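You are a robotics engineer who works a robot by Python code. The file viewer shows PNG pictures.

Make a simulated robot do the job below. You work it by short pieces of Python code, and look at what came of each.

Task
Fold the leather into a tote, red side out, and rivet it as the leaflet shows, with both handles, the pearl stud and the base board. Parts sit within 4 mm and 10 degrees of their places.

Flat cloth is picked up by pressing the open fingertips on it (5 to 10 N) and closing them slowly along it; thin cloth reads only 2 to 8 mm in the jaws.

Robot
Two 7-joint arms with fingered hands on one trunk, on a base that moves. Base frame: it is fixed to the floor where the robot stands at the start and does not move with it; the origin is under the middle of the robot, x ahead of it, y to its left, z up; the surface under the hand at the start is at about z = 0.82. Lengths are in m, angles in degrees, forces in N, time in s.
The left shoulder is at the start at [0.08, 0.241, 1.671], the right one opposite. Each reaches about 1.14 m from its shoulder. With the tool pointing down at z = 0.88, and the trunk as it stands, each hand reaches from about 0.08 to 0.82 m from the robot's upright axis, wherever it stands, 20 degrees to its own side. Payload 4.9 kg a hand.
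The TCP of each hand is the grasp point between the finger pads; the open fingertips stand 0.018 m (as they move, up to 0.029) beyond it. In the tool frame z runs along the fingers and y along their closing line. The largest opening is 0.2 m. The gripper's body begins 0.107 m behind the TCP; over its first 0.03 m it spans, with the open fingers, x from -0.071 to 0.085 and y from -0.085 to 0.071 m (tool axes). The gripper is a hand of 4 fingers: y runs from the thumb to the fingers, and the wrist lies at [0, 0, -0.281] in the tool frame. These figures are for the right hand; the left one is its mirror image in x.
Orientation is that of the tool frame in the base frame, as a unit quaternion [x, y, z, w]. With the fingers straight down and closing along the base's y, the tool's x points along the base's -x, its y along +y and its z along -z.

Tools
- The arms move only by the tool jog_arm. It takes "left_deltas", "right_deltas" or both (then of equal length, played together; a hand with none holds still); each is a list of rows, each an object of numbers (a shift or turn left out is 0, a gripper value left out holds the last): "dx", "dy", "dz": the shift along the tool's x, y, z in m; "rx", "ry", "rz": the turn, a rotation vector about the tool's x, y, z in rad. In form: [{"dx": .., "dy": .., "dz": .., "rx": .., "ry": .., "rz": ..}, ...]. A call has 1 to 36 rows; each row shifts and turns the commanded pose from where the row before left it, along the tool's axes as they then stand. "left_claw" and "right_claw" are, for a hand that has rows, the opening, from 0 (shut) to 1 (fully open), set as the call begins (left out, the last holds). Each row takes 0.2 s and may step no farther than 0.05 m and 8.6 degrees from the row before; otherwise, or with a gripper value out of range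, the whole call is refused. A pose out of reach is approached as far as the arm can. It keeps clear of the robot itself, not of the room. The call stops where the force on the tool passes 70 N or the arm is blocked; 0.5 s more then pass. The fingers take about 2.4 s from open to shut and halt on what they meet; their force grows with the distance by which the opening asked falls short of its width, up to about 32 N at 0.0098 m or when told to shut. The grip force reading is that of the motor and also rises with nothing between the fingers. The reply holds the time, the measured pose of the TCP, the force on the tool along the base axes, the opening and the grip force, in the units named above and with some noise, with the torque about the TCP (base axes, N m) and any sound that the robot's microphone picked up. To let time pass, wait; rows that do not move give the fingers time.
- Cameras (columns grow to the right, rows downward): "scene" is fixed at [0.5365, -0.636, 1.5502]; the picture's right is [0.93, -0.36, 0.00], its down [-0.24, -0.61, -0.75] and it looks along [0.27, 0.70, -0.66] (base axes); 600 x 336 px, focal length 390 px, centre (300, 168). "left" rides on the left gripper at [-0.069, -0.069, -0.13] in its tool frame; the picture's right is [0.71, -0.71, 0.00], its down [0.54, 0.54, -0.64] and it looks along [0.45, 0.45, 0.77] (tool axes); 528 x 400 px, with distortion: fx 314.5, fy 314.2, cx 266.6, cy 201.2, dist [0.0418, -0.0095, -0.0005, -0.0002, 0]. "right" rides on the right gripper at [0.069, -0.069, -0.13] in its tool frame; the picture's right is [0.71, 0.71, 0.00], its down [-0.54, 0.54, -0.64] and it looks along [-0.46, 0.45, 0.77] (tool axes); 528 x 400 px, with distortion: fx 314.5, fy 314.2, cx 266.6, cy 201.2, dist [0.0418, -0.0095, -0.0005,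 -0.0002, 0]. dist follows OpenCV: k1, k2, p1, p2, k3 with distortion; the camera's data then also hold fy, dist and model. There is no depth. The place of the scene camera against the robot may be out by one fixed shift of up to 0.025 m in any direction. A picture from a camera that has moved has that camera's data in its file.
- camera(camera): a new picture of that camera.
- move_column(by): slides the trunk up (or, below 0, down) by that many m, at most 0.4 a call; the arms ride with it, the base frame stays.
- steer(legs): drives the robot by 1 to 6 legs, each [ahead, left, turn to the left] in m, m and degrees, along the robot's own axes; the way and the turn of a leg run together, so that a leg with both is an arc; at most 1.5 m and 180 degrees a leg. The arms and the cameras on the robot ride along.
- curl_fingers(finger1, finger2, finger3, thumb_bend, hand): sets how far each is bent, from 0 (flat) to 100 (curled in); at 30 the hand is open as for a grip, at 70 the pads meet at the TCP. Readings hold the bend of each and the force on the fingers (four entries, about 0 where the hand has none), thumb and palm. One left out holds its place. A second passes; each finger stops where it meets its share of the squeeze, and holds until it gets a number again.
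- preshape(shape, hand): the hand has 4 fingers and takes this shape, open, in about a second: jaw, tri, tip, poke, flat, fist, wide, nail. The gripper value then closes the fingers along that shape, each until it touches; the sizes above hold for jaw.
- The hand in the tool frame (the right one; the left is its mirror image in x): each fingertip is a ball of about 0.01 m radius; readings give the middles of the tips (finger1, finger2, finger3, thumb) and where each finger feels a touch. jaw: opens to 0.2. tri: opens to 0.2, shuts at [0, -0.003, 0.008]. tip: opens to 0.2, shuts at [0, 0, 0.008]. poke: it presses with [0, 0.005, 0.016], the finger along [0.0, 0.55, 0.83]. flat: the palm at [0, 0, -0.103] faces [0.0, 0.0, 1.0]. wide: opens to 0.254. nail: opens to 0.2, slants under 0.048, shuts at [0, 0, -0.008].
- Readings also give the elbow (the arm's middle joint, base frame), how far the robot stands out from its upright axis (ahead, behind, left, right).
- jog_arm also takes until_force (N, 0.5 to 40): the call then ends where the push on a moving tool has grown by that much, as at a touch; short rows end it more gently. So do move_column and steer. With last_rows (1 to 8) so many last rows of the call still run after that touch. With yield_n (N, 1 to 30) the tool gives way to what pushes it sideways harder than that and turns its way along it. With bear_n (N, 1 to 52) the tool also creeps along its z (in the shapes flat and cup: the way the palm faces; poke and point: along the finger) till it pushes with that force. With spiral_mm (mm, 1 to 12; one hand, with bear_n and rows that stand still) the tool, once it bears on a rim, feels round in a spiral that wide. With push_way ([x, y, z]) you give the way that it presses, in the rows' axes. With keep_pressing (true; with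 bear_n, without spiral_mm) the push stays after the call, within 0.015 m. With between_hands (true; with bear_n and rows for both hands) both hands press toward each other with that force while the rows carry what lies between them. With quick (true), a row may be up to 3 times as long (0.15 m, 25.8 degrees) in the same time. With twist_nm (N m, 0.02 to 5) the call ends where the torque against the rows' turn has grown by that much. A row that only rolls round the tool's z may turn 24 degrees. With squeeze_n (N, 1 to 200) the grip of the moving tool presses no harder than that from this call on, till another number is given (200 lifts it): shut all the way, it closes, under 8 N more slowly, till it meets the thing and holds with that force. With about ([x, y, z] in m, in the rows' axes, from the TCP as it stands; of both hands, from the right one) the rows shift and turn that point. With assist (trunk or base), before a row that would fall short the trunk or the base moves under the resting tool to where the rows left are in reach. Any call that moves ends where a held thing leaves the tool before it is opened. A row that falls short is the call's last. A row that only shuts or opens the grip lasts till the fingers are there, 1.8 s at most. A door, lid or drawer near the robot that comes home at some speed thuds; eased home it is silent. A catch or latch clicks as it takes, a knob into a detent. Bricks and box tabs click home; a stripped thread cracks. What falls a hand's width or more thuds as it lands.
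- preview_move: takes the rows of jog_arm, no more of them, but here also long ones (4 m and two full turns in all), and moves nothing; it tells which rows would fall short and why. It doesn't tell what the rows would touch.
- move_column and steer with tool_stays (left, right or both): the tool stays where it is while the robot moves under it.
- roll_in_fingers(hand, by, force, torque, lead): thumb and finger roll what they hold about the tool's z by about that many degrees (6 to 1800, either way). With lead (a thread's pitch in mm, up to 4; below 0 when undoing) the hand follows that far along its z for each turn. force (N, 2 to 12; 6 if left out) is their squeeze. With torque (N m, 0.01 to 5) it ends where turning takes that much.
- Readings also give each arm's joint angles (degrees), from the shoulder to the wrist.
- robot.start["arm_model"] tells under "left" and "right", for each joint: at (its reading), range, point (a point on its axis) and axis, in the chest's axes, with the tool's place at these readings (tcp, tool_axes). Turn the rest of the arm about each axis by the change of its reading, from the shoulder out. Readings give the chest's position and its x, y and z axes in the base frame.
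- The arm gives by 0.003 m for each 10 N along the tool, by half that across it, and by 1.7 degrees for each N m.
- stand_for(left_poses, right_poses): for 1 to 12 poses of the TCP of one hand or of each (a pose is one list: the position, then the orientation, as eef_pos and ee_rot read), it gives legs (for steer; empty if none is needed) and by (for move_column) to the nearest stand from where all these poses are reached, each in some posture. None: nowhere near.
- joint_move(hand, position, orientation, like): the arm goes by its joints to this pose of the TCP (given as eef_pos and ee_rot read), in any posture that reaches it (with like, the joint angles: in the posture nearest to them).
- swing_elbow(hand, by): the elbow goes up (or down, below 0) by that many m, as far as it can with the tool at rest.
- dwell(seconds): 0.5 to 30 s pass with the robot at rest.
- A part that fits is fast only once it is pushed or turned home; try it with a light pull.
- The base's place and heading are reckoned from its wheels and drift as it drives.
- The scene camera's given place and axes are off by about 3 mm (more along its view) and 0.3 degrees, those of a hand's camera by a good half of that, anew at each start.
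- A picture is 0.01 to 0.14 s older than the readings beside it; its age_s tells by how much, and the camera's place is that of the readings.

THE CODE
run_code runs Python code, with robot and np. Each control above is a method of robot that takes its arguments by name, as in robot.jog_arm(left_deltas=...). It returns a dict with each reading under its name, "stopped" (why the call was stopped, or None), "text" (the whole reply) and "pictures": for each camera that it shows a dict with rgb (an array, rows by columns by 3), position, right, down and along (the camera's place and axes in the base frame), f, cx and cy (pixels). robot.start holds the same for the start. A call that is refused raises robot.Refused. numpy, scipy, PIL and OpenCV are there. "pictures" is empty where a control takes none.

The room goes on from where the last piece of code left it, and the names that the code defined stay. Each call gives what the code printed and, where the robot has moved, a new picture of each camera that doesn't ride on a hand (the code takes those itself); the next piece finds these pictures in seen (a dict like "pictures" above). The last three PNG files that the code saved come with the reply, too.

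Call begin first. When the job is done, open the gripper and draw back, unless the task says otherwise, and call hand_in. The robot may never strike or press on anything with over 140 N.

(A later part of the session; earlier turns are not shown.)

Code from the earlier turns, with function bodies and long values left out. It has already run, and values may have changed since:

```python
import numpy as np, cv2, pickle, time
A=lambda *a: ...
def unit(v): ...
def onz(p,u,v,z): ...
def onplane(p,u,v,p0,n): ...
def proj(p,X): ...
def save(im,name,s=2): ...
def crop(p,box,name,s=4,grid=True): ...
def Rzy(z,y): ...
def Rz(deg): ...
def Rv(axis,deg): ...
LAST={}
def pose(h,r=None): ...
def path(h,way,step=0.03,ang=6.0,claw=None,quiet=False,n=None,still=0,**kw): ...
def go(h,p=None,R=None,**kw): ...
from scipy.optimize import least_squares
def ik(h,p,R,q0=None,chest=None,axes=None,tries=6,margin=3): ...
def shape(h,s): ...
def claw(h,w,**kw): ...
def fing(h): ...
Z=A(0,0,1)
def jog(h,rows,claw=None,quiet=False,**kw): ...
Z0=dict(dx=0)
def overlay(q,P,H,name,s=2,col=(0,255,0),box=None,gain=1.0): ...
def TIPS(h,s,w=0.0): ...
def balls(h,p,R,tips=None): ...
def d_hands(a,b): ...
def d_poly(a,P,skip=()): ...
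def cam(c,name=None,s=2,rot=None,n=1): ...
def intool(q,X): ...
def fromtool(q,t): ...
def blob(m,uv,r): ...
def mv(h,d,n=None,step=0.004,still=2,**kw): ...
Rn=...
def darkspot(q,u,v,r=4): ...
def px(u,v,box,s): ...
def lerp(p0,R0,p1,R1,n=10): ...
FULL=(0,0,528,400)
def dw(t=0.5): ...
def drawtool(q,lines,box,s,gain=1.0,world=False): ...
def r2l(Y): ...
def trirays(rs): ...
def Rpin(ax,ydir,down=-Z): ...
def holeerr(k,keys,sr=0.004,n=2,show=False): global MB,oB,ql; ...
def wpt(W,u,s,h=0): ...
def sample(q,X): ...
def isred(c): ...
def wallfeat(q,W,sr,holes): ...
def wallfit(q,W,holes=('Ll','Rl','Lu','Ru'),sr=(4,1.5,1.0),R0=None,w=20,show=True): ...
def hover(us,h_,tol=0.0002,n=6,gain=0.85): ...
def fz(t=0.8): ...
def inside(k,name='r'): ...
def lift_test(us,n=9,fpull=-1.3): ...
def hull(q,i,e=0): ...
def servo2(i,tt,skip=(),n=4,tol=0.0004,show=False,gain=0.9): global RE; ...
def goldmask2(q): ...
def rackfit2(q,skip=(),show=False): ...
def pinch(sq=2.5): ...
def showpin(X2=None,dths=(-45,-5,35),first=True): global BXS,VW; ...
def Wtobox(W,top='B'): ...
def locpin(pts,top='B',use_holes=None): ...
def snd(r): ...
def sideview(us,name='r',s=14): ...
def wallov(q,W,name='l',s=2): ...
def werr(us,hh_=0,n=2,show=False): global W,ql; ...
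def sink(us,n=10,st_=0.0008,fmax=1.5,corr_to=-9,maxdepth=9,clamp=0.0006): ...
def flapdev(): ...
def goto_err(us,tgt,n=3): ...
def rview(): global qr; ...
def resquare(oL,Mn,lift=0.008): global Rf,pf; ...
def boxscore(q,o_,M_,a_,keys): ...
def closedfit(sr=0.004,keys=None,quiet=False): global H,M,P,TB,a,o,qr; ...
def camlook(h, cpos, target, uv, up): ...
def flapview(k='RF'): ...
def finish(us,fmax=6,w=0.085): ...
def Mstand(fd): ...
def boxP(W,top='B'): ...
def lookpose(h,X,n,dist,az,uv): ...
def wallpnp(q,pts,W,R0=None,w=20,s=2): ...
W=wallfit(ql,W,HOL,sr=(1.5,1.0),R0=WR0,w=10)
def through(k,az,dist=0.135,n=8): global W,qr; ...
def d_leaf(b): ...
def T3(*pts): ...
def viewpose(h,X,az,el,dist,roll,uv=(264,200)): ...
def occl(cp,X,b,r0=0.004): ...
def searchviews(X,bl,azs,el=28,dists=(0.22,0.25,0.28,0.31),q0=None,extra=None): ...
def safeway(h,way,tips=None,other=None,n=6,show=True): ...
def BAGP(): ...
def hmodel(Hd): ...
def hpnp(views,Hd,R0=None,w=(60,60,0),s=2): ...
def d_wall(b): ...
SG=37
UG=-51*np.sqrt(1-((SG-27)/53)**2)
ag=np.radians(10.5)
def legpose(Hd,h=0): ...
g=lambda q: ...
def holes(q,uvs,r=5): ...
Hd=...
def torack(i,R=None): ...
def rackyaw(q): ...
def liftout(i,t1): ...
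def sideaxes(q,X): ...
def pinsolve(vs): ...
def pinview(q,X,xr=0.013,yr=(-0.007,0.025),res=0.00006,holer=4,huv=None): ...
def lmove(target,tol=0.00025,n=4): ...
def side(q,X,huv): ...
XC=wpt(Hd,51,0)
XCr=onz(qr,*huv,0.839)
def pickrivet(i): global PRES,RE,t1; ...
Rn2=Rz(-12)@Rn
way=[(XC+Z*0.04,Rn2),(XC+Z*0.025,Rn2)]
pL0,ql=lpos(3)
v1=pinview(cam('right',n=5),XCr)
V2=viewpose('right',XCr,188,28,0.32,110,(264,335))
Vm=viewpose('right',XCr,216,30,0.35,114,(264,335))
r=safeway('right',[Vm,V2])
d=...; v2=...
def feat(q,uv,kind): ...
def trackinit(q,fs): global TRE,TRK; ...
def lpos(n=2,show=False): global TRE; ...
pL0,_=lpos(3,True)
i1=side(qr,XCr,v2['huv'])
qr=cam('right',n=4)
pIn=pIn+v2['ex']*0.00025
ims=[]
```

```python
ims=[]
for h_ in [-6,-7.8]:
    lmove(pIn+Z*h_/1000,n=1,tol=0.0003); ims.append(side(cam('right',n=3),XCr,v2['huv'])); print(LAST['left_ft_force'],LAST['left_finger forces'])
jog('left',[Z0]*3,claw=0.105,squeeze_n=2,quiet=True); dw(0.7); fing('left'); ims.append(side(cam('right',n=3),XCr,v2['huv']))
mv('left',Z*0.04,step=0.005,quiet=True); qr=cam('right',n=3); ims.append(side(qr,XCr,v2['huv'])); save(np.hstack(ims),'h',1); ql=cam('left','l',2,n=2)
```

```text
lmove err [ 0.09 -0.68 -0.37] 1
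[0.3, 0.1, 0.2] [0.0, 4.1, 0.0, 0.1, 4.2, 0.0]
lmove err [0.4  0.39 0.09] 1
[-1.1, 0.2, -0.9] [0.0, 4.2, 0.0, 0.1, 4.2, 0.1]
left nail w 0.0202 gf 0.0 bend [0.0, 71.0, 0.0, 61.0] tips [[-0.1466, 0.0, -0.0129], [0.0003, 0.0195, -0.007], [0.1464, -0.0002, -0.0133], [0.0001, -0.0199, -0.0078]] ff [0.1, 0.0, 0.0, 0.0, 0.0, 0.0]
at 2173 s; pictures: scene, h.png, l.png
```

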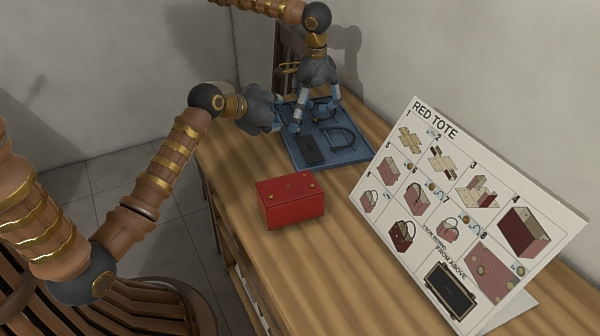

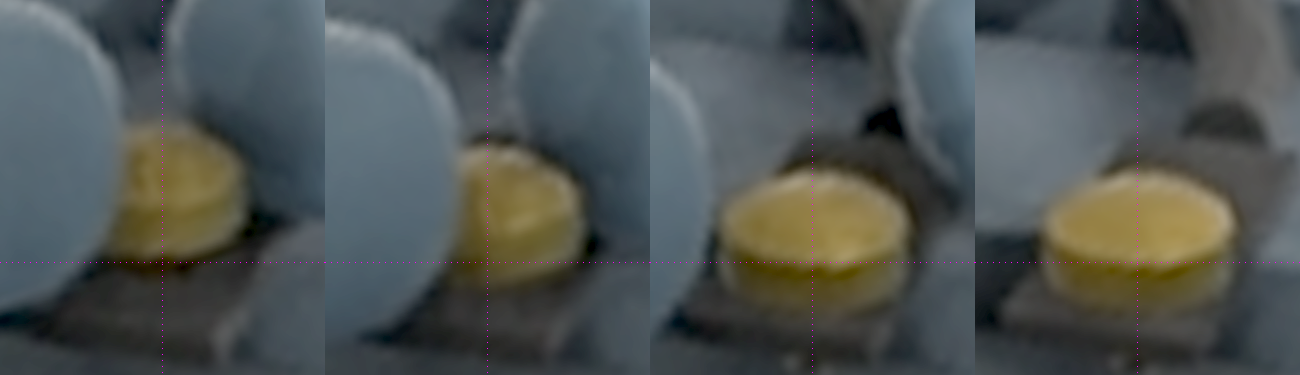

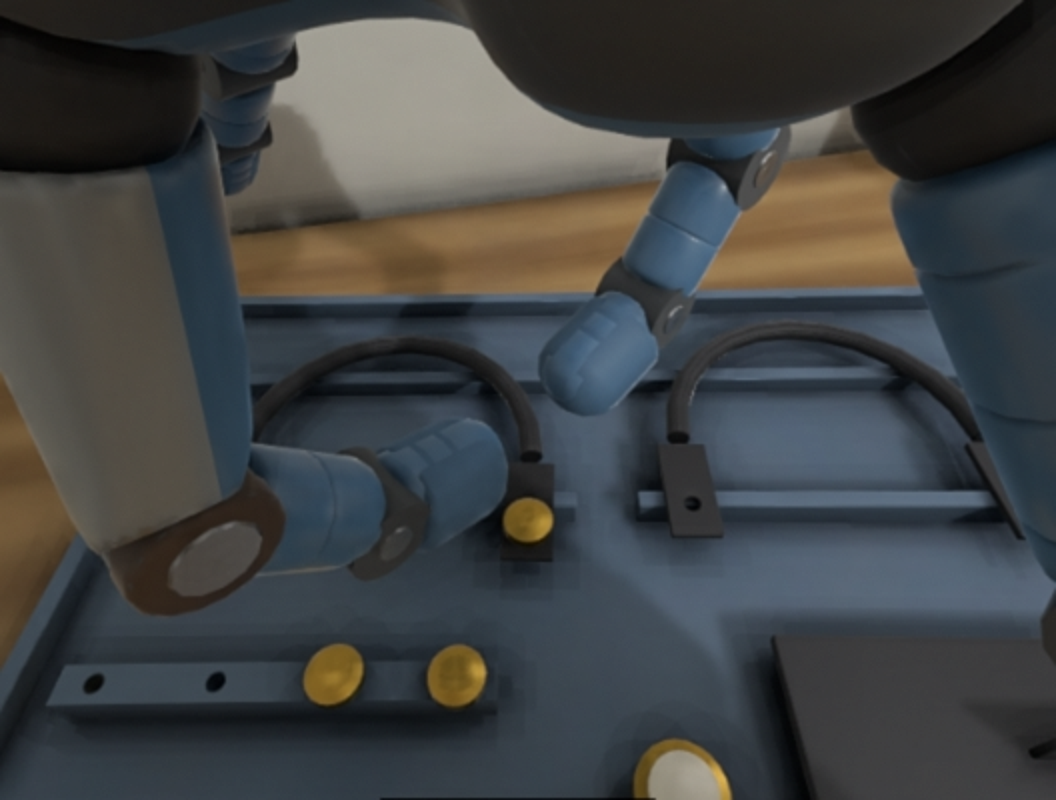

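```python
TT=3.0
def legposeW(Hd,h=0):
    y=Hd[1][:,0]*np.cos(ag)-Hd[1][:,1]*np.sin(ag); return wpt(Hd,UG,SG,-1.5+8+h),Rzy(-Hd[1][:,2],y)
Ht=(wpt(W,0,76,TT),W[1]); pLt,RLt=legposeW(Ht); TL=TIPS('left','tip',0.006); TL[[0,2]]=[[-0.138,0,-0.009],[0.138,0,-0.009]]
blT=balls('left',pLt,RLt,TL); print(pLt,ik('left',pLt,RLt,[60,65,-99,110,65,-85,60],tries=1),d_poly(blT,BAGP()))
PK=A(0,0,0.008)
def pokepose(X,az,tilt,roll=0,n=Z,h=0):
    # tool leans by tilt with its wrist toward azimuth az; ball centre over X
    a_=A(np.cos(np.radians(az)),np.sin(np.radians(az)),0); z=-Z*np.cos(np.radians(tilt))-a_*np.sin(np.radians(tilt)); R=Rzy(z,a_ if tilt<89 else -Z); R=Rv(z,roll)@R
    return X+n*(0.010+h)-R@PK,R
XL=wpt(W,51,76,TT+5); TP=TIPS('right','poke'); res=[]
for az in [-120,-100,-80,-60,-40]:
  for tilt in [30,40,50]:
    for roll in [-60,-30,0,30,60]:
        p_,R_=pokepose(XL,az,tilt,roll); b=balls('right',p_,R_,TP); m=(d_poly(b,BAGP(),skip=('th.tip','th.2'))[0],d_leaf(b),d_hands(b,blT)[0])
        if min(m)>12:
            e,q=ik('right',p_,R_,[30,30,-60,110,40,-90,0],tries=1,margin=6); res.append((min(m),az,tilt,roll,m,e,q))
for r_ in sorted(res,key=lambda x:-x[0])[:22]: print(r_[1:])
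```

```text
[0.7044 0.0663 0.9032] (np.float64(0.0), array([  34.,   59., -101.,  116.,   58.,  -91.,   74.])) (3, 'f2.tip', 'B')
(-40, 30, 0, (27, 63, 22), np.float64(0.0), array([  31.,   42.,  -64.,   87.,   70., -109.,   87.]))
(-40, 40, 0, (22, 53, 32), np.float64(0.0), array([  29.,   43.,  -62.,   79.,   78., -109.,   83.]))
(-40, 50, 0, (18, 36, 37), np.float64(0.0), array([  28.,   45.,  -62.,   70.,   88., -109.,   78.]))
(-60, 30, -30, (17, 61, 22), np.float64(0.0), array([  34.,   33.,  -59.,   95.,   62., -108.,   72.]))
(-40, 30, -30, (17, 44, 28), np.float64(0.0), array([  32.,   44.,  -67.,   87.,   72., -107.,   58.]))
(-80, 30, -30, (18, 87, 15), np.float64(0.0), array([  38.,   25.,  -56.,  104.,   53., -105.,   87.]))
at 2173 s; pictures: none, as the robot has not moved
```

```python
res=[]
for az in [-90,-75,-60,-45,-30]:
  for tilt in [25,35,45,55]:
    for roll in [-45,-20,0,20,45,135,160,180,200,225]:
        p_,R_=pokepose(XL,az,tilt,roll); b=balls('right',p_,R_,TP); m=(d_poly(b,BAGP(),skip=('th.tip','th.2')),d_leaf(b),d_hands(b,blT))
        res.append((min(m[0][0],m[1],m[2][0]+0),az,tilt,roll,m,p_,R_))
for r_ in sorted(res,key=lambda x:-x[0])[:16]: print(r_[1:5],*ik('right',r_[5],r_[6],[30,30,-60,110,40,-90,60],tries=1,margin=5))
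p_,R_=pokepose(XL,-90,40,0); print(d_hands(balls('right',p_,R_,TP),blT),d_poly(balls('right',p_,R_,TP),BAGP(),skip=('th.tip','th.2')))
```

```text
(-30, 35, 0, ((31, 'f2.2', 'B'), 47, (28, 'th.0', 'f2.0'))) 0.0 [  29.   51.  -73.   79.   83. -105.   78.]
(-30, 45, 0, ((26, 'f2.2', 'B'), 37, (34, 'th.1', 'f2.0'))) 0.0 [  25.   49.  -67.   69.   87. -110.   73.]
(-30, 25, -20, ((25, 'f3.1', 'B'), 47, (22, 'th.0', 'f2.0'))) 0.0 [  30.   48.  -72.   88.   72. -107.   62.]
(-45, 35, 0, ((21, 'f2.2', 'B'), 64, (28, 'th.0', 'f2.0'))) 0.0 [  34.   44.  -69.   86.   77. -104.   90.]
(-30, 35, 20, ((20, 'f2.1', 'B'), 68, (30, 'th.1', 'f2.0'))) 0.0 [  29.   49.  -71.   79.   81. -107.   98.]
(-60, 35, -20, ((19, 'f3.1', 'B'), 64, (26, 'th.0', 'f2.0'))) 0.0 [  39.   38.  -67.   93.   72. -101.   82.]
(-45, 35, -20, ((19, 'f3.1', 'B'), 47, (29, 'th.1', 'f2.0'))) 0.0 [  35.   45.  -70.   86.   79. -103.   70.]
(-30, 25, 20, ((25, 'f2.1', 'B'), 79, (19, 'th.0', 'f2.0'))) 0.0 [  31.   50.  -75.   88.   74. -105.  103.]
(-30, 35, -20, ((19, 'f3.1', 'B'), 37, (31, 'th.1', 'f2.0'))) 0.0 [  29.   50.  -71.   79.   81. -107.   58.]
(-30, 25, 225, ((18, 'th.1', 'B'), 66, (22, 'f1.0', 'palm'))) 0.0 [  32.   51.  -77.   88.   75. -103.  -52.]
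(-45, 25, -20, ((26, 'f3.1', 'B'), 58, (17, 'th.0', 'f2.0'))) 0.0 [  35.   46.  -73.   93.   71. -103.   76.]
(-30, 25, 45, ((17, 'f2.1', 'B'), 66, (22, 'f3.0', 'palm'))) 0.0 [  29.   45.  -68.   88.   68. -110.  126.]
(-30, 25, 135, ((17, 'f1.1', 'B'), 52, (22, 'f2.0', 'palm'))) 0.0 [ -57.   67.   95.   88.  -68. -110.  132.]
(-60, 25, -45, ((16, 'f3.1', 'B'), 59, (19, 'th.0', 'palm'))) 0.0 [  39.   41.  -72.   98.   66. -101.   63.]
(-45, 25, 0, ((26, 'f2.1', 'B'), 75, (16, 'th.0', 'f2.0'))) 0.0 [  35.   45.  -72.   93.   70. -104.   95.]
(-45, 45, 0, ((16, 'f2.2', 'B'), 56, (34, 'th.1', 'f2.0'))) 0.0 [  32.   44.  -66.   78.   85. -105.   85.]
(8, 'f3.0', 'f1.0') (-11, 'f2.1', 'B')
at 2173 s; pictures: none, as the robot has not moved
```

```python
jog('left',[Z0],squeeze_n=200,quiet=True); shape('left','tip'); claw('left',0.12)
def legpose(Hd,h=0,lean=3):
    y=Hd[1][:,0]*np.cos(ag)-Hd[1][:,1]*np.sin(ag); R=Rzy(-Z,y); R=Rv(R[:,1],lean)@R; return wpt(Hd,UG,SG,-1.5+h)-R@A(0,0,0.008),R
p_,R_=legpose(Hd,16); b=balls('left',p_,R_); print('idle',[(n,np.round(x[:3],3)) for n,x in zip(b[1],b[0]) if n in('f1.tip','f3.tip')],d_wall(b))
```

```text
idle [('f1.tip', array([0.863, 0.458, 0.864])), ('f3.tip', array([1.142, 0.372, 0.879]))] 14
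at 2178 s; pictures: scene
```

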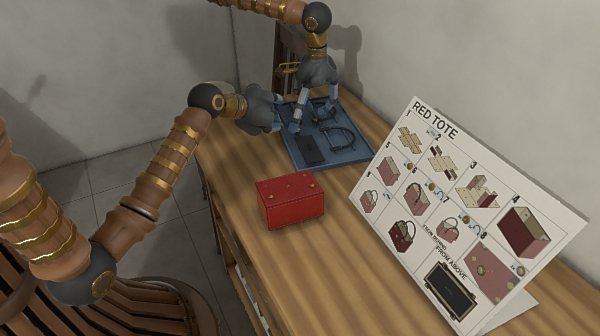

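```python
p_,R_=legpose(Hd,16,-3); p0,R0=pose('left'); way=[(A(0.985,0.38,0.91),lerp(p0,R0,p_,R_,2)[1][1]),(p_+Z*0.03,R_),(p_,R_)]
r=safeway('left',way,n=4); print([d_wall(balls('left',*x)) for x in lerp(p0,R0,*way[0],3)+lerp(*way[0],*way[1],3)]); assert r[0]<1 and r[4]>15
path('left',way,step=0.012,ang=5,still=3); ql=cam('left',n=3); overlay(ql,*hmodel(Hd),'l',2,gain=1.5); qr=cam('right','r',2,n=2)
```

```text
ik,table,bag,leaf,hands [  0.  21. 196. 267.  62.] [ 39.  71. -98.  62.  77. -77. -81.]
[84, 60, 40, 24, 24, 16, 12, 12]
left t 2182.0 p [1.0034 0.4157 0.8606] z [-0.052  0.02  -0.998] y [-0.293 -0.956 -0.004] F [0.6, 0.2, 0.2] w 0.0242 gf 0.1 stop: None
at 2182 s; pictures: scene, l.png, r.png
```

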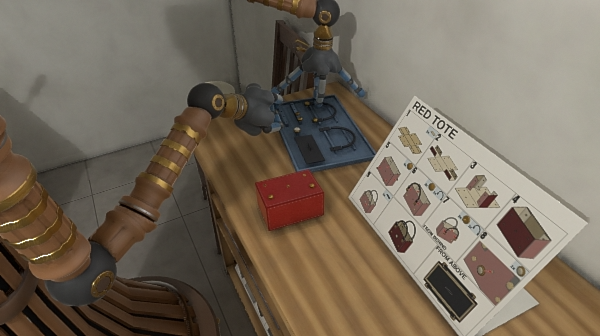

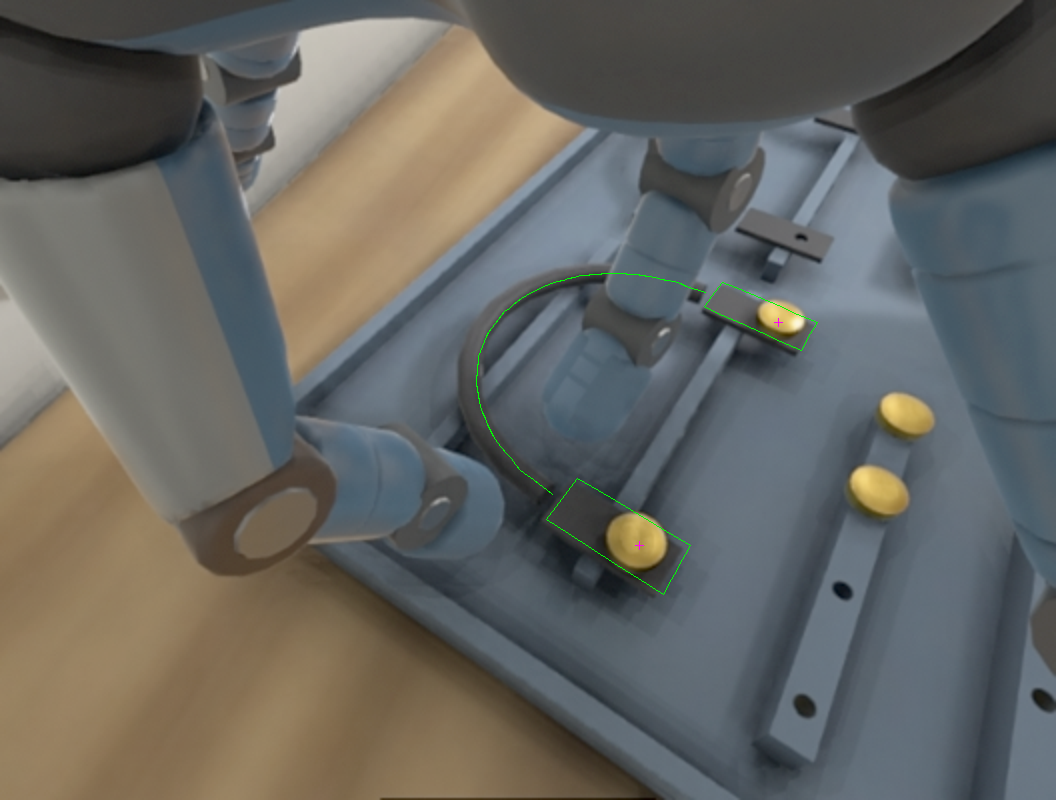

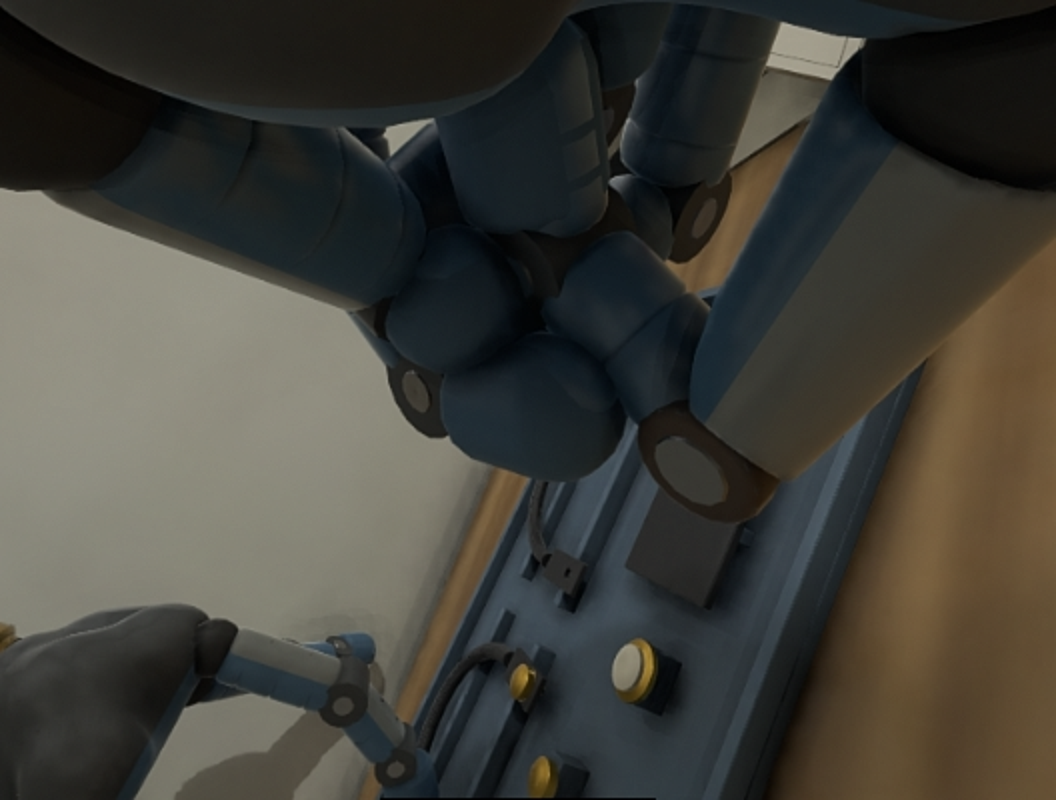

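```python
mv('left',-R_[:,1]*0.001,n=1,quiet=True); mv('left',-Z*(ql['tp'][2]-0.8468),step=0.002,until_force=3); fing('left')
q1=cam('left',n=2); pinch(2.5); jog('left',[Z0]*5,claw=0,squeeze_n=5,quiet=True); dw(0.6); fing('left'); q2=cam('left',n=2)
mv('left',Z*0.008,step=0.001,quiet=True); q3=cam('left',n=2); mv('left',Z*0.008,step=0.001,quiet=True); q4=cam('left',n=2); fing('left')
g=lambda q:np.clip(255*(q['rgb'][100:320,200:460]/255.)**(1/1.6),0,255).astype(np.uint8)
save(np.vstack([np.hstack([g(q1),g(q2)]),np.hstack([g(q3),g(q4)])]),'l',2.5); qr=cam('right',n=3); crop(qr,(180,280,330,400),'r',5)
```

```text
left t 2185.4 p [1.0055 0.4154 0.8471] z [-0.052  0.018 -0.998] y [-0.295 -0.956 -0.002] F [1.0, 0.1, 0.8] w 0.0242 gf 0.0 stop: None
left tip w 0.0242 gf 0.0 bend [0.0, 65.0, 0.0, 65.0] tips [[-0.1466, 0.0, -0.0129], [-0.0001, 0.0218, 0.0079], [0.1457, 0.0004, -0.0132], [0.0002, -0.0224, 0.008]] ff [0.0, 0.0, 0.1, 0.0, 0.0, 0.0]
left tip w 0.0002 gf 2.2 bend [13.0, 69.0, 13.0, 70.0] tips [[-0.1337, -0.0001, -0.0054], [0.0, 0.0124, 0.0083], [0.1348, 0.0003, -0.0042], [-0.0003, -0.0121, 0.0091]] ff [0.0, 4.2, 0.0, 0.0, 4.5, 0.0]
left tip w 0.0002 gf 4.4 bend [22.0, 69.0, 21.0, 70.0] tips [[-0.1222, -0.0008, 0.003], [0.0, 0.0124, 0.0083], [0.1218, -0.0001, 0.0027], [0.0002, -0.0109, 0.0094]] ff [0.1, 6.3, 0.0, 0.0, 6.7, 0.0]
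left tip w 0.0002 gf 4.8 bend [23.0, 68.0, 22.0, 70.0] tips [[-0.1213, 0.0002, 0.0039], [0.0, 0.0124, 0.0083], [0.1207, -0.0004, 0.0037], [0.0002, -0.0109, 0.0094]] ff [0.0, 6.0, 0.0, 0.0, 6.0, 0.0]
at 2196 s; pictures: scene, l.png, r.png
```

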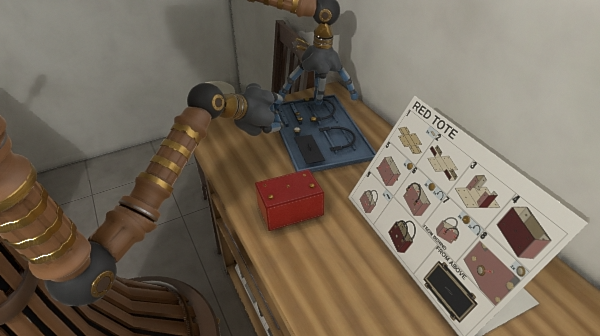

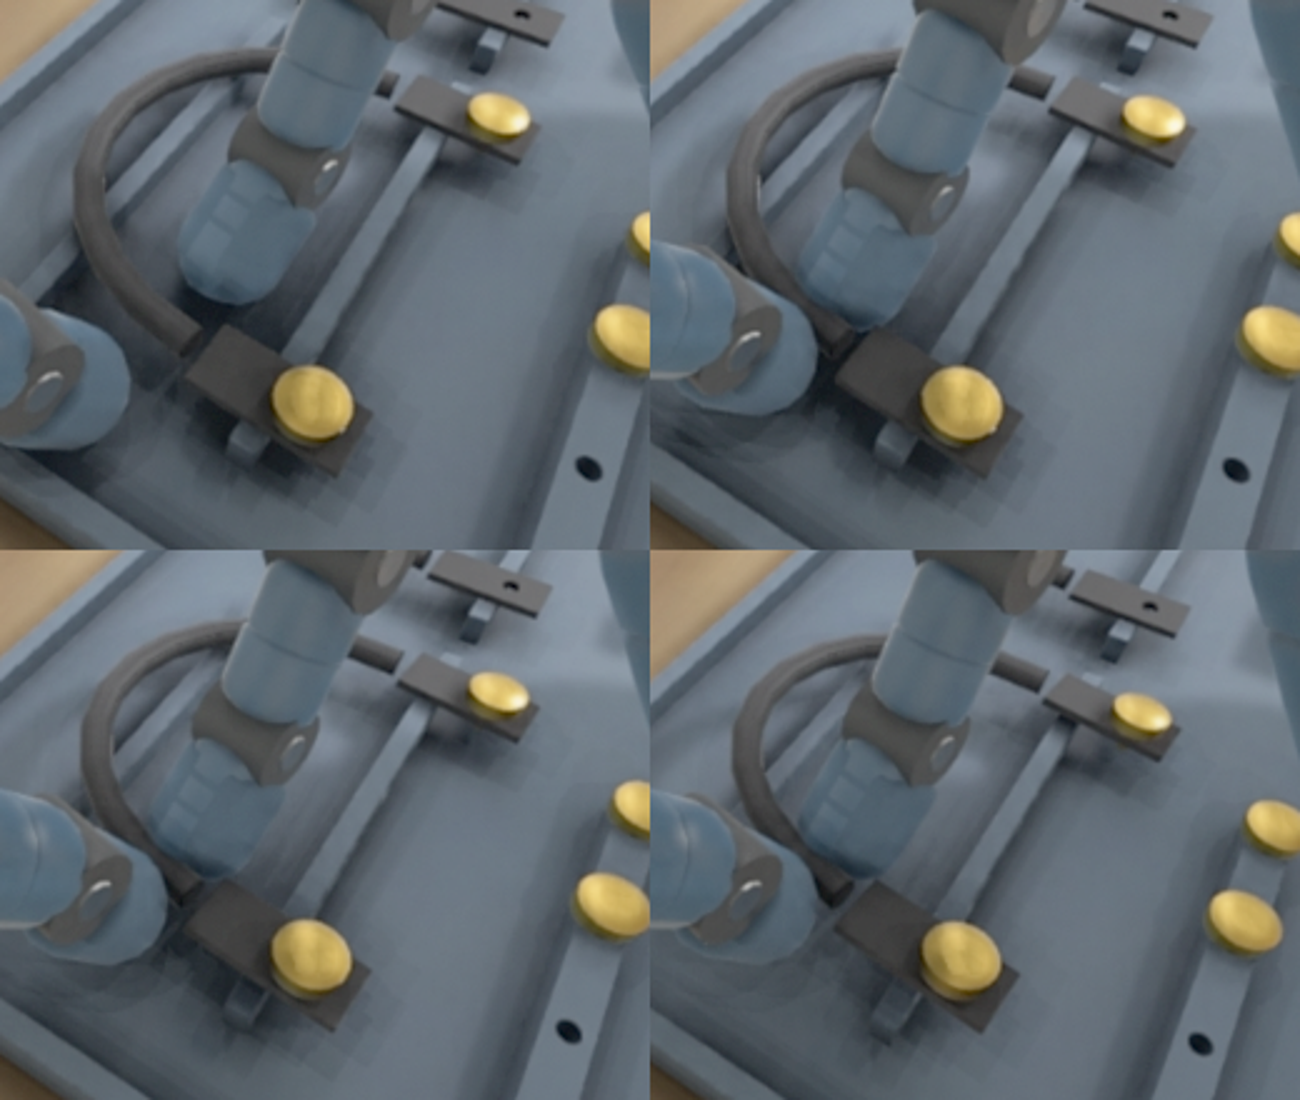

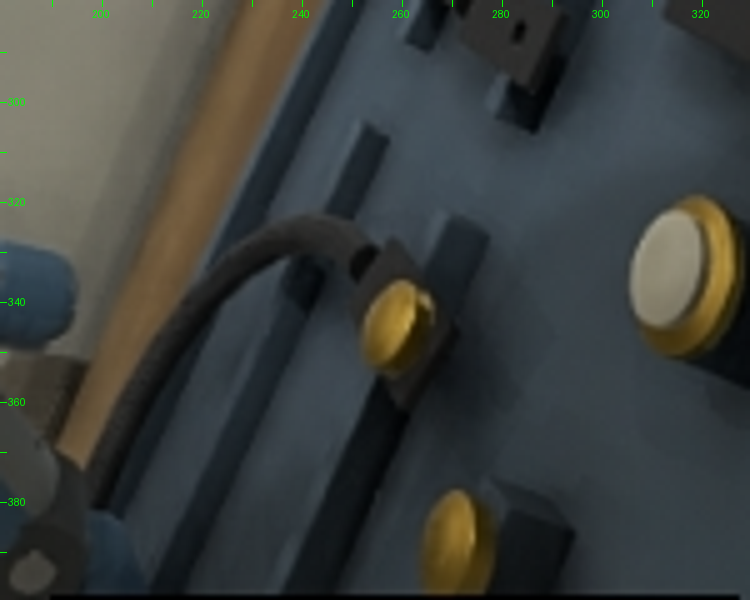

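```python
mv('left',-Z*0.0155,step=0.001,quiet=True); q0_=cam('left',n=2)
jog('left',[Z0]*4,claw=0.11,quiet=True); dw(0.8); fing('left'); q1=cam('left',n=2)
for i in range(8):
    mv('left',-Z*0.0007,n=1,quiet=True); ff=LAST['left_finger forces']; print(pose('left')[0][2],ff,LAST['left_ft_force'])
    if ff[1]+ff[4]>0.35: break
q2=cam('left',n=2); print(q2['tp'])
save(np.hstack([g(q0_),g(q1),g(q2)]),'l',2)
```

```text
left tip w 0.0227 gf 0.1 bend [0.0, 66.0, 0.0, 65.0] tips [[-0.1463, -0.0006, -0.0131], [-0.0006, 0.0213, 0.0083], [0.1428, 0.0, -0.01], [-0.0002, -0.021, 0.0081]] ff [0.0, 0.0, 0.0, 0.1, 0.0, 0.1]
0.847 [0.1, 0.0, 0.1, 0.0, 0.1, 0.0] [-0.6, -0.9, 0.0]
0.8466 [0.1, 0.0, 0.0, 0.0, 0.0, 0.0] [-0.2, -1.3, -0.2]
0.8457 [0.0, 0.1, 0.0, 0.0, 0.1, 0.0] [0.0, -0.2, 0.1]
0.8457 [0.0, 0.7, 0.1, 0.0, 0.3, 0.1] [0.1, 0.8, 0.9]
[1.0059 0.4143 0.8454]
at 2207 s; pictures: scene, l.png
```

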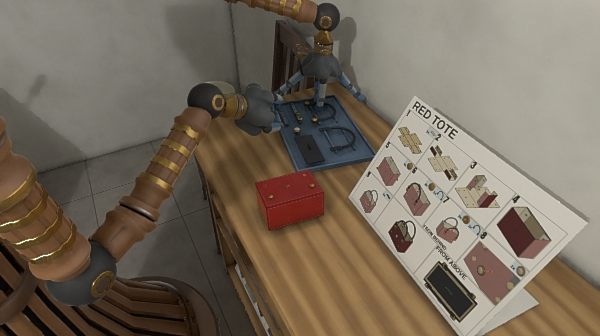

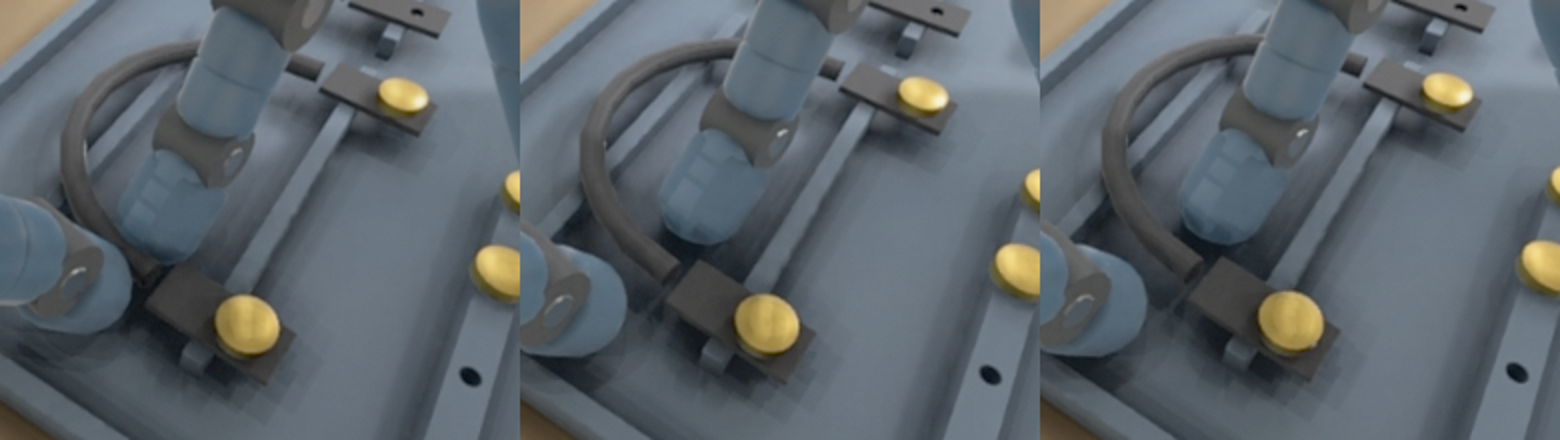

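```python
ql=cam('left',n=5); bx2=(220,110,440,310); im=drawtool(ql,[],bx2,5,1.8); save(im,'l',1); print(ql['tp'])
```

```text
[1.0059 0.4143 0.8454]
at 2207 s; pictures: l.png
```

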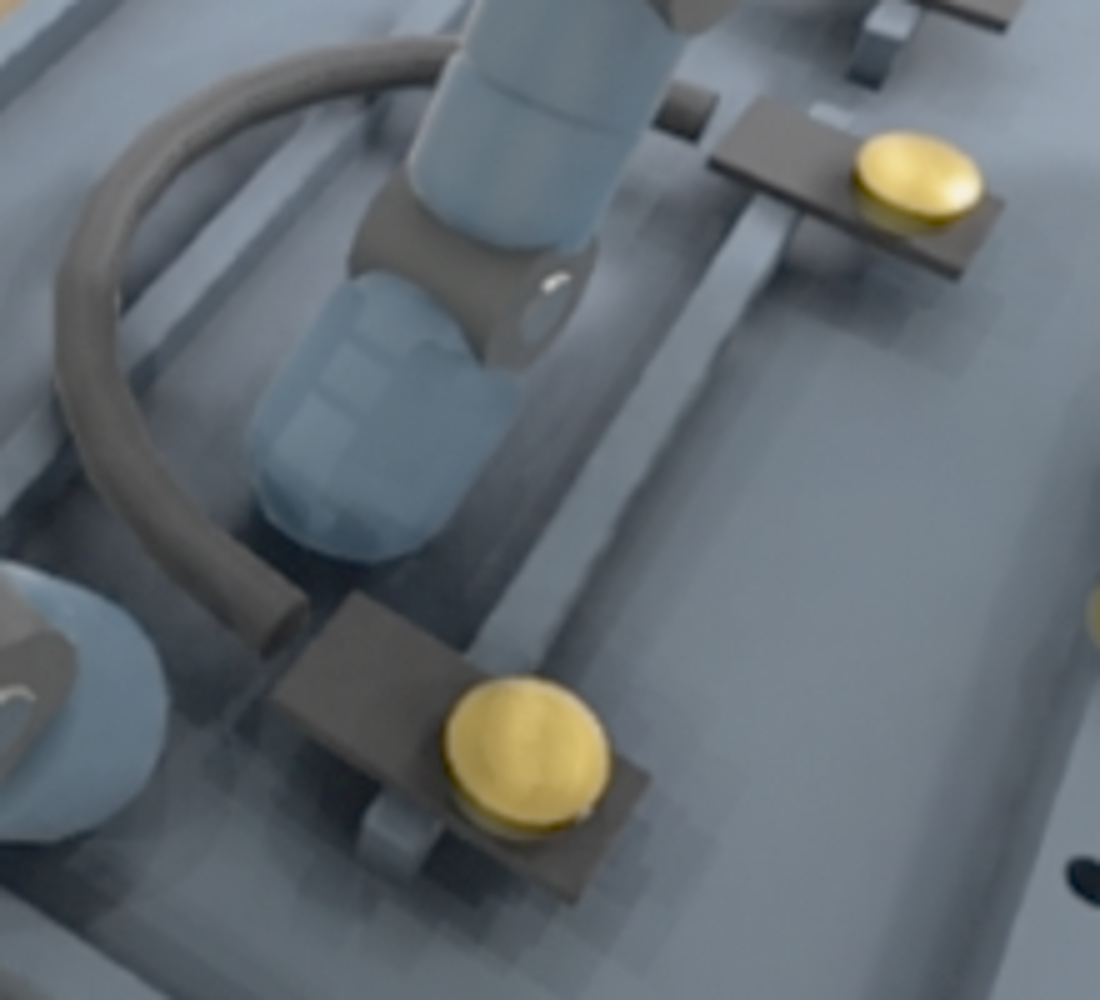

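```python
def cvt(pts,box,s): return {k:tuple((px(*v,box,s)+0.5)*2) for k,v in pts.items()}
pp=cvt({(-43,24):(357,591),(-59,24):(273,696),(-43,-11):(651,777),(-59,-11):(574,897),(59,24):(762,97),(43,24):(709,156),(59,-11):(1004,203),(43,-11):(960,268)},bx2,5)
Hn=hpnp([(ql,pp)],Hd,w=(30,30,0)); 
print('leg',intool(ql,wpt(Hn,UG,SG,-1.5))*1000,'tab end',intool(ql,wpt(Hn,-51,24,0))*1000)
for uv in [(287,626),(150,505),(88,320),(170,150),(400,62),(706,118)]:
    for zz in (-1.5,):
        X=onplane(ql,*px(*uv,bx2,5),wpt(Hn,0,0,zz),Hn[1][:,2]); print(np.round((X-Hn[0])@Hn[1]*1000,1),np.round(intool(ql,X)*1000,1))
for c in [(0,0.0213,0.008),(0,-0.021,0.008)]: print((proj(ql,fromtool(ql,c))-bx2[:2]+0.5)*5)
```

```text
res [ 0.1  0.  -0.   0.1 -0.1 -0.7  0.1  0.1 -0.7 -0.6 -0.3  0.2  0.5 -0.1  0.4  1.1] o [0.9611 0.3692 0.8336] s [ 0.988 -0.151  0.002] n [0.001 0.02  1.   ]
leg [ 0.4743  1.4539 14.2193] tab end [-12.5866   2.4165  13.4607]
[-50.4  28.2  -1.5] [-8.2  2.4 14.7]
[-46.9  49.6  -1.5] [13.4  2.8 13.4]
[-29.5  72.7  -1.5] [38.7 16.6 11.6]
[ 1.1 83.2 -1.5] [53.5 45.3 10.1]
[35.8 68.3 -1.5] [43.8 81.9  9.9]
[51.9 28.2 -1.5] [  6.6 103.6  11.6]
[350.4419 449.7093]
[ 69.8182 680.2774]
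at 2207 s; pictures: none, as the robot has not moved
```

```python
p0,R0=pose('left'); zf=ql['tp'][2]
mv('left',Z*0.002,n=1,quiet=True); claw('left',0.135)
Hn=(Hn[0],np.stack([np.cross(unit(Hn[1][:,1]*[1,1,0]),Z),unit(Hn[1][:,1]*[1,1,0]),Z],1))
R_=Rzy(-Z,Hn[1][:,0]*np.cos(0.04)-Hn[1][:,1]*np.sin(0.04)); R_=Rv(R_[:,1],-3)@R_; p_=wpt(Hn,-51,30.5,0)-R_@A(0,0,0.008); p_[2]=zf+0.002
print(d_wall(balls('left',p_,R_))); go('left',p_,R_,step=0.002,ang=2,still=3)
for i in range(8):
    mv('left',-Z*0.0007,n=1,quiet=True); ff=LAST['left_finger forces']
    if ff[1]+ff[4]>0.35: break
print(i,ff); q1=cam('left',n=3); print(q1['tp'])
pinch(2.5); q2=cam('left',n=2); save(np.hstack([g(q1),g(q2)]),'l',3)
```

```text
14
left t 2211.0 p [0.9998 0.4158 0.8468] z [-0.05   0.007 -0.999] y [-0.193 -0.981  0.003] F [0.0, 0.8, 0.4] w 0.0288 gf 0.1 stop: None
1 [0.0, 0.0, 0.0, 0.0, 3.6, 0.1]
[1.0005 0.4171 0.8448]
left tip w 0.007 gf 2.7 bend [14.0, 69.0, 11.0, 69.0] tips [[-0.1345, 0.0009, -0.0041], [-0.0002, 0.0139, 0.0091], [0.1357, -0.0001, -0.0046], [0.0003, -0.011, 0.0081]] ff [0.0, 3.0, 0.0, 0.0, 3.9, 0.0]
at 2216 s; pictures: scene, l.png
```

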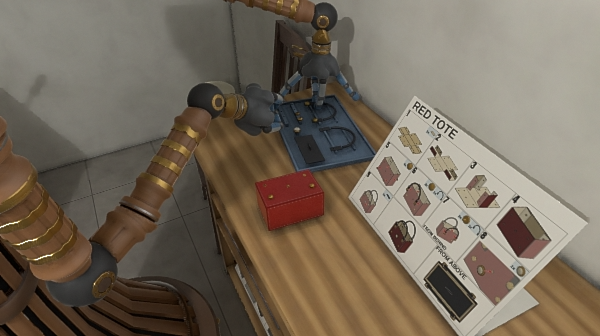

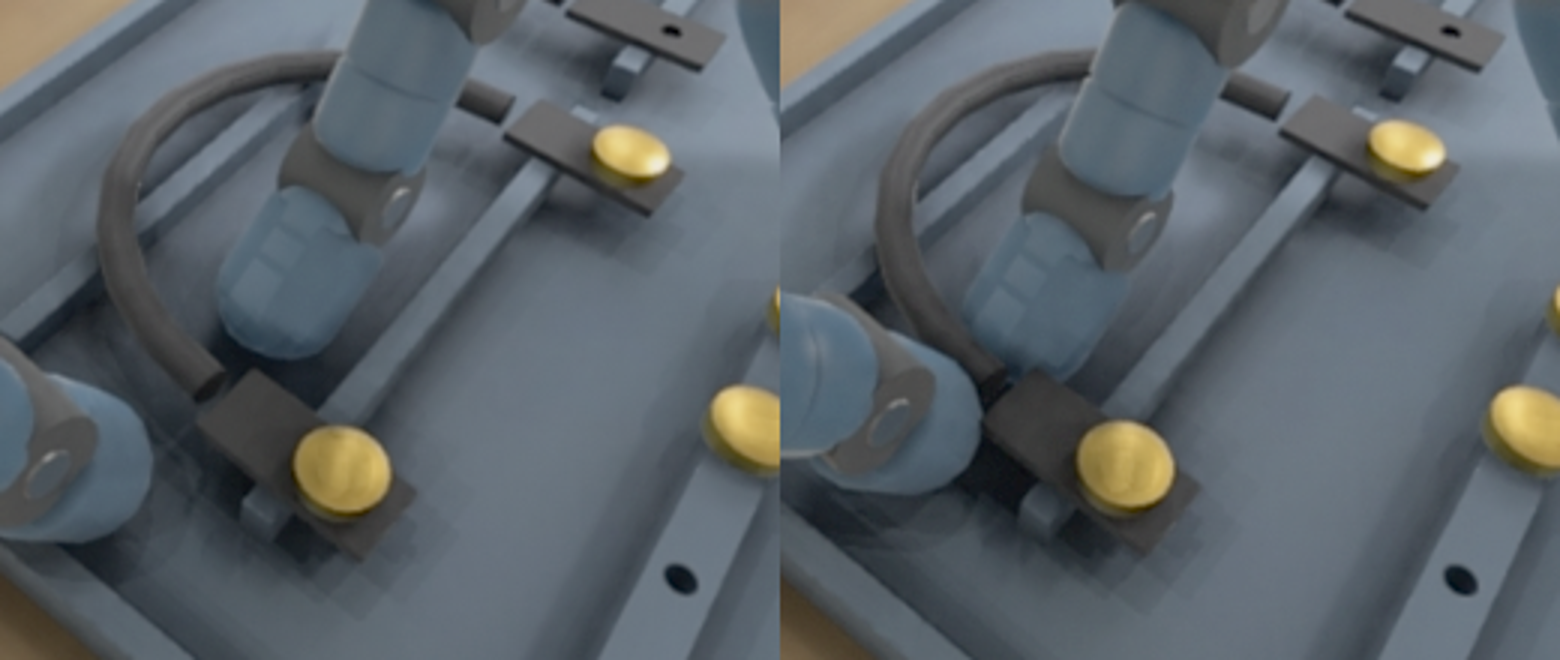

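```python
mv('left',Z*0.0015,n=2,quiet=True); jog('left',[Z0]*5,claw=0,squeeze_n=5,quiet=True); dw(0.6); fing('left'); q2=cam('left',n=2)
ims=[g(q2)]
for i in range(3):
    mv('left',Z*0.005,step=0.001,quiet=True); q=cam('left',n=2); ims.append(g(q))
fing('left'); save(np.vstack([np.hstack(ims[:2]),np.hstack(ims[2:])]),'l',2.5); qr=cam('right',n=3); crop(qr,(180,280,330,400),'r',5)
```

```text
left tip w 0.0068 gf 4.9 bend [23.0, 69.0, 22.0, 70.0] tips [[-0.1209, 0.0006, 0.0027], [-0.0002, 0.0146, 0.0065], [0.1224, -0.0002, 0.0046], [0.0, -0.0097, 0.0083]] ff [0.0, 3.8, 0.0, 0.1, 3.8, 0.0]
left tip w 0.0077 gf 4.8 bend [23.0, 69.0, 23.0, 69.0] tips [[-0.1209, 0.0006, 0.0027], [-0.0002, 0.0146, 0.0065], [0.1209, -0.0003, 0.0044], [-0.0004, -0.0094, 0.0072]] ff [0.0, 3.9, 0.0, 0.1, 3.8, 0.0]
at 2225 s; pictures: scene, l.png, r.png
```

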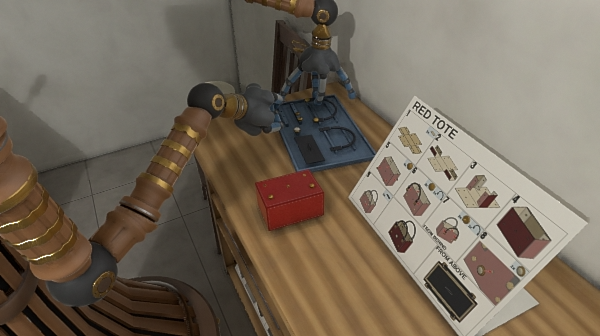

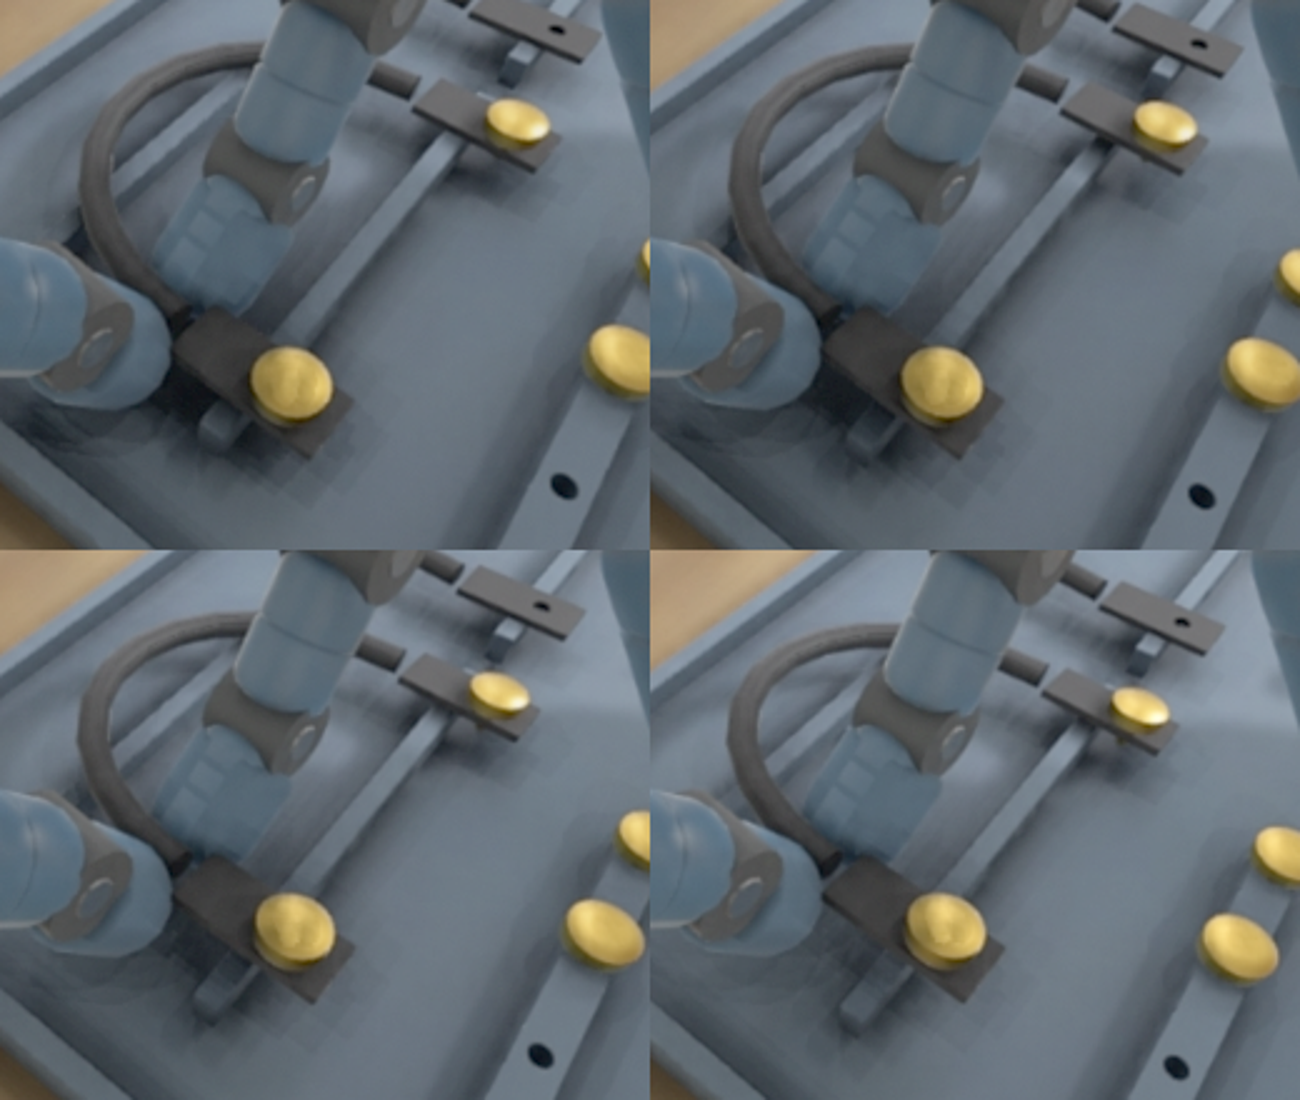

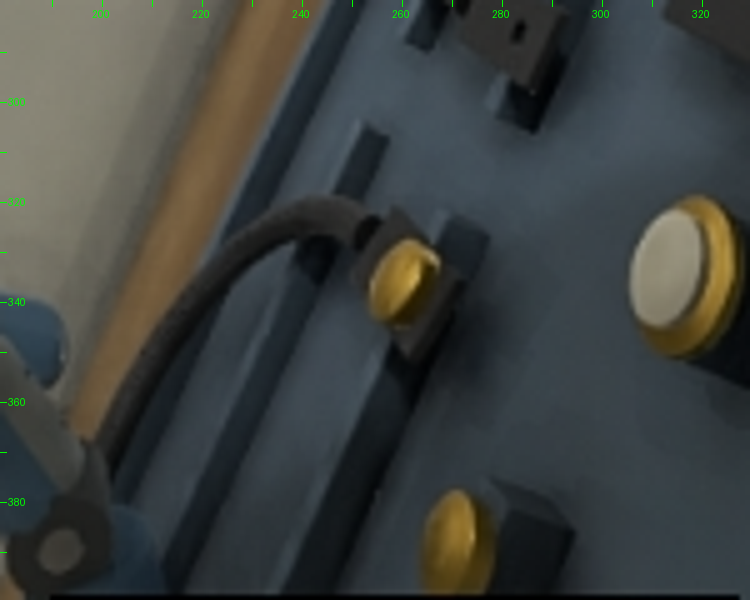

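```python
def heads(q,uvs):
    m=goldmask2(q); return [blob(m,uv,14)[0] for uv in uvs]
uvh=heads(q,[A(200+490/2.5,100+157/2.5),A(200+296/2.5,100+380/2.5)]); print(uvh)
for sq in (8,13):
    jog('left',[Z0]*5,claw=0,squeeze_n=sq,quiet=True); dw(0.6); fing('left'); q=cam('left',n=2); uvh=heads(q,uvh); print(np.round(uvh,1).ravel())
ims=[g(q)]
for i in range(3):
    mv('left',Z*0.004,step=0.001,quiet=True); q=cam('left',n=2); uvh=heads(q,uvh); print(np.round(uvh,1).ravel()); ims.append(g(q))
for i in range(3): dw(3); q=cam('left',n=2); uvh=heads(q,uvh); print(np.round(uvh,1).ravel())
fing('left'); save(np.vstack([np.hstack(ims[:2]),np.hstack([ims[3],g(q)])]),'l',2.5); qr=cam('right',n=3); crop(qr,(180,280,330,400),'r',5)
```

```text
[array([395.0401, 164.0362]), array([317.2986, 251.8959])]
left tip w 0.0064 gf 7.8 bend [26.0, 69.0, 26.0, 69.0] tips [[-0.1161, -0.0001, 0.0061], [0.0002, 0.0133, 0.0074], [0.1162, 0.0006, 0.0067], [-0.0004, -0.0094, 0.0072]] ff [0.0, 6.3, 0.0, 0.1, 6.1, 0.0]
[393.1 162.7 317.  252.3]
left tip w 0.0062 gf 12.6 bend [26.0, 69.0, 26.0, 69.0] tips [[-0.1161, -0.0001, 0.0061], [0.0002, 0.0127, 0.0067], [0.1146, 0.0004, 0.0068], [-0.0001, -0.0085, 0.0072]] ff [0.1, 11.9, 0.1, 0.0, 11.6, 0.1]
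[395.5 162.2 317.1 252.5]
[395.6 162.2 317.1 252.6]
[394.  160.8 317.2 252. ]
[393.9 160.8 317.2 252.1]
[394.  160.8 317.2 252. ]
[393.9 160.8 317.2 252. ]
[395.1 161.5 316.9 252.7]
left tip w 0.0062 gf 12.7 bend [26.0, 69.0, 26.0, 69.0] tips [[-0.1161, -0.0001, 0.0061], [-0.0001, 0.0114, 0.0071], [0.1146, 0.0004, 0.0068], [-0.0001, -0.0085, 0.0072]] ff [0.1, 11.6, 0.1, 0.1, 11.2, 0.1]
at 2244 s; pictures: scene, l.png, r.png
```

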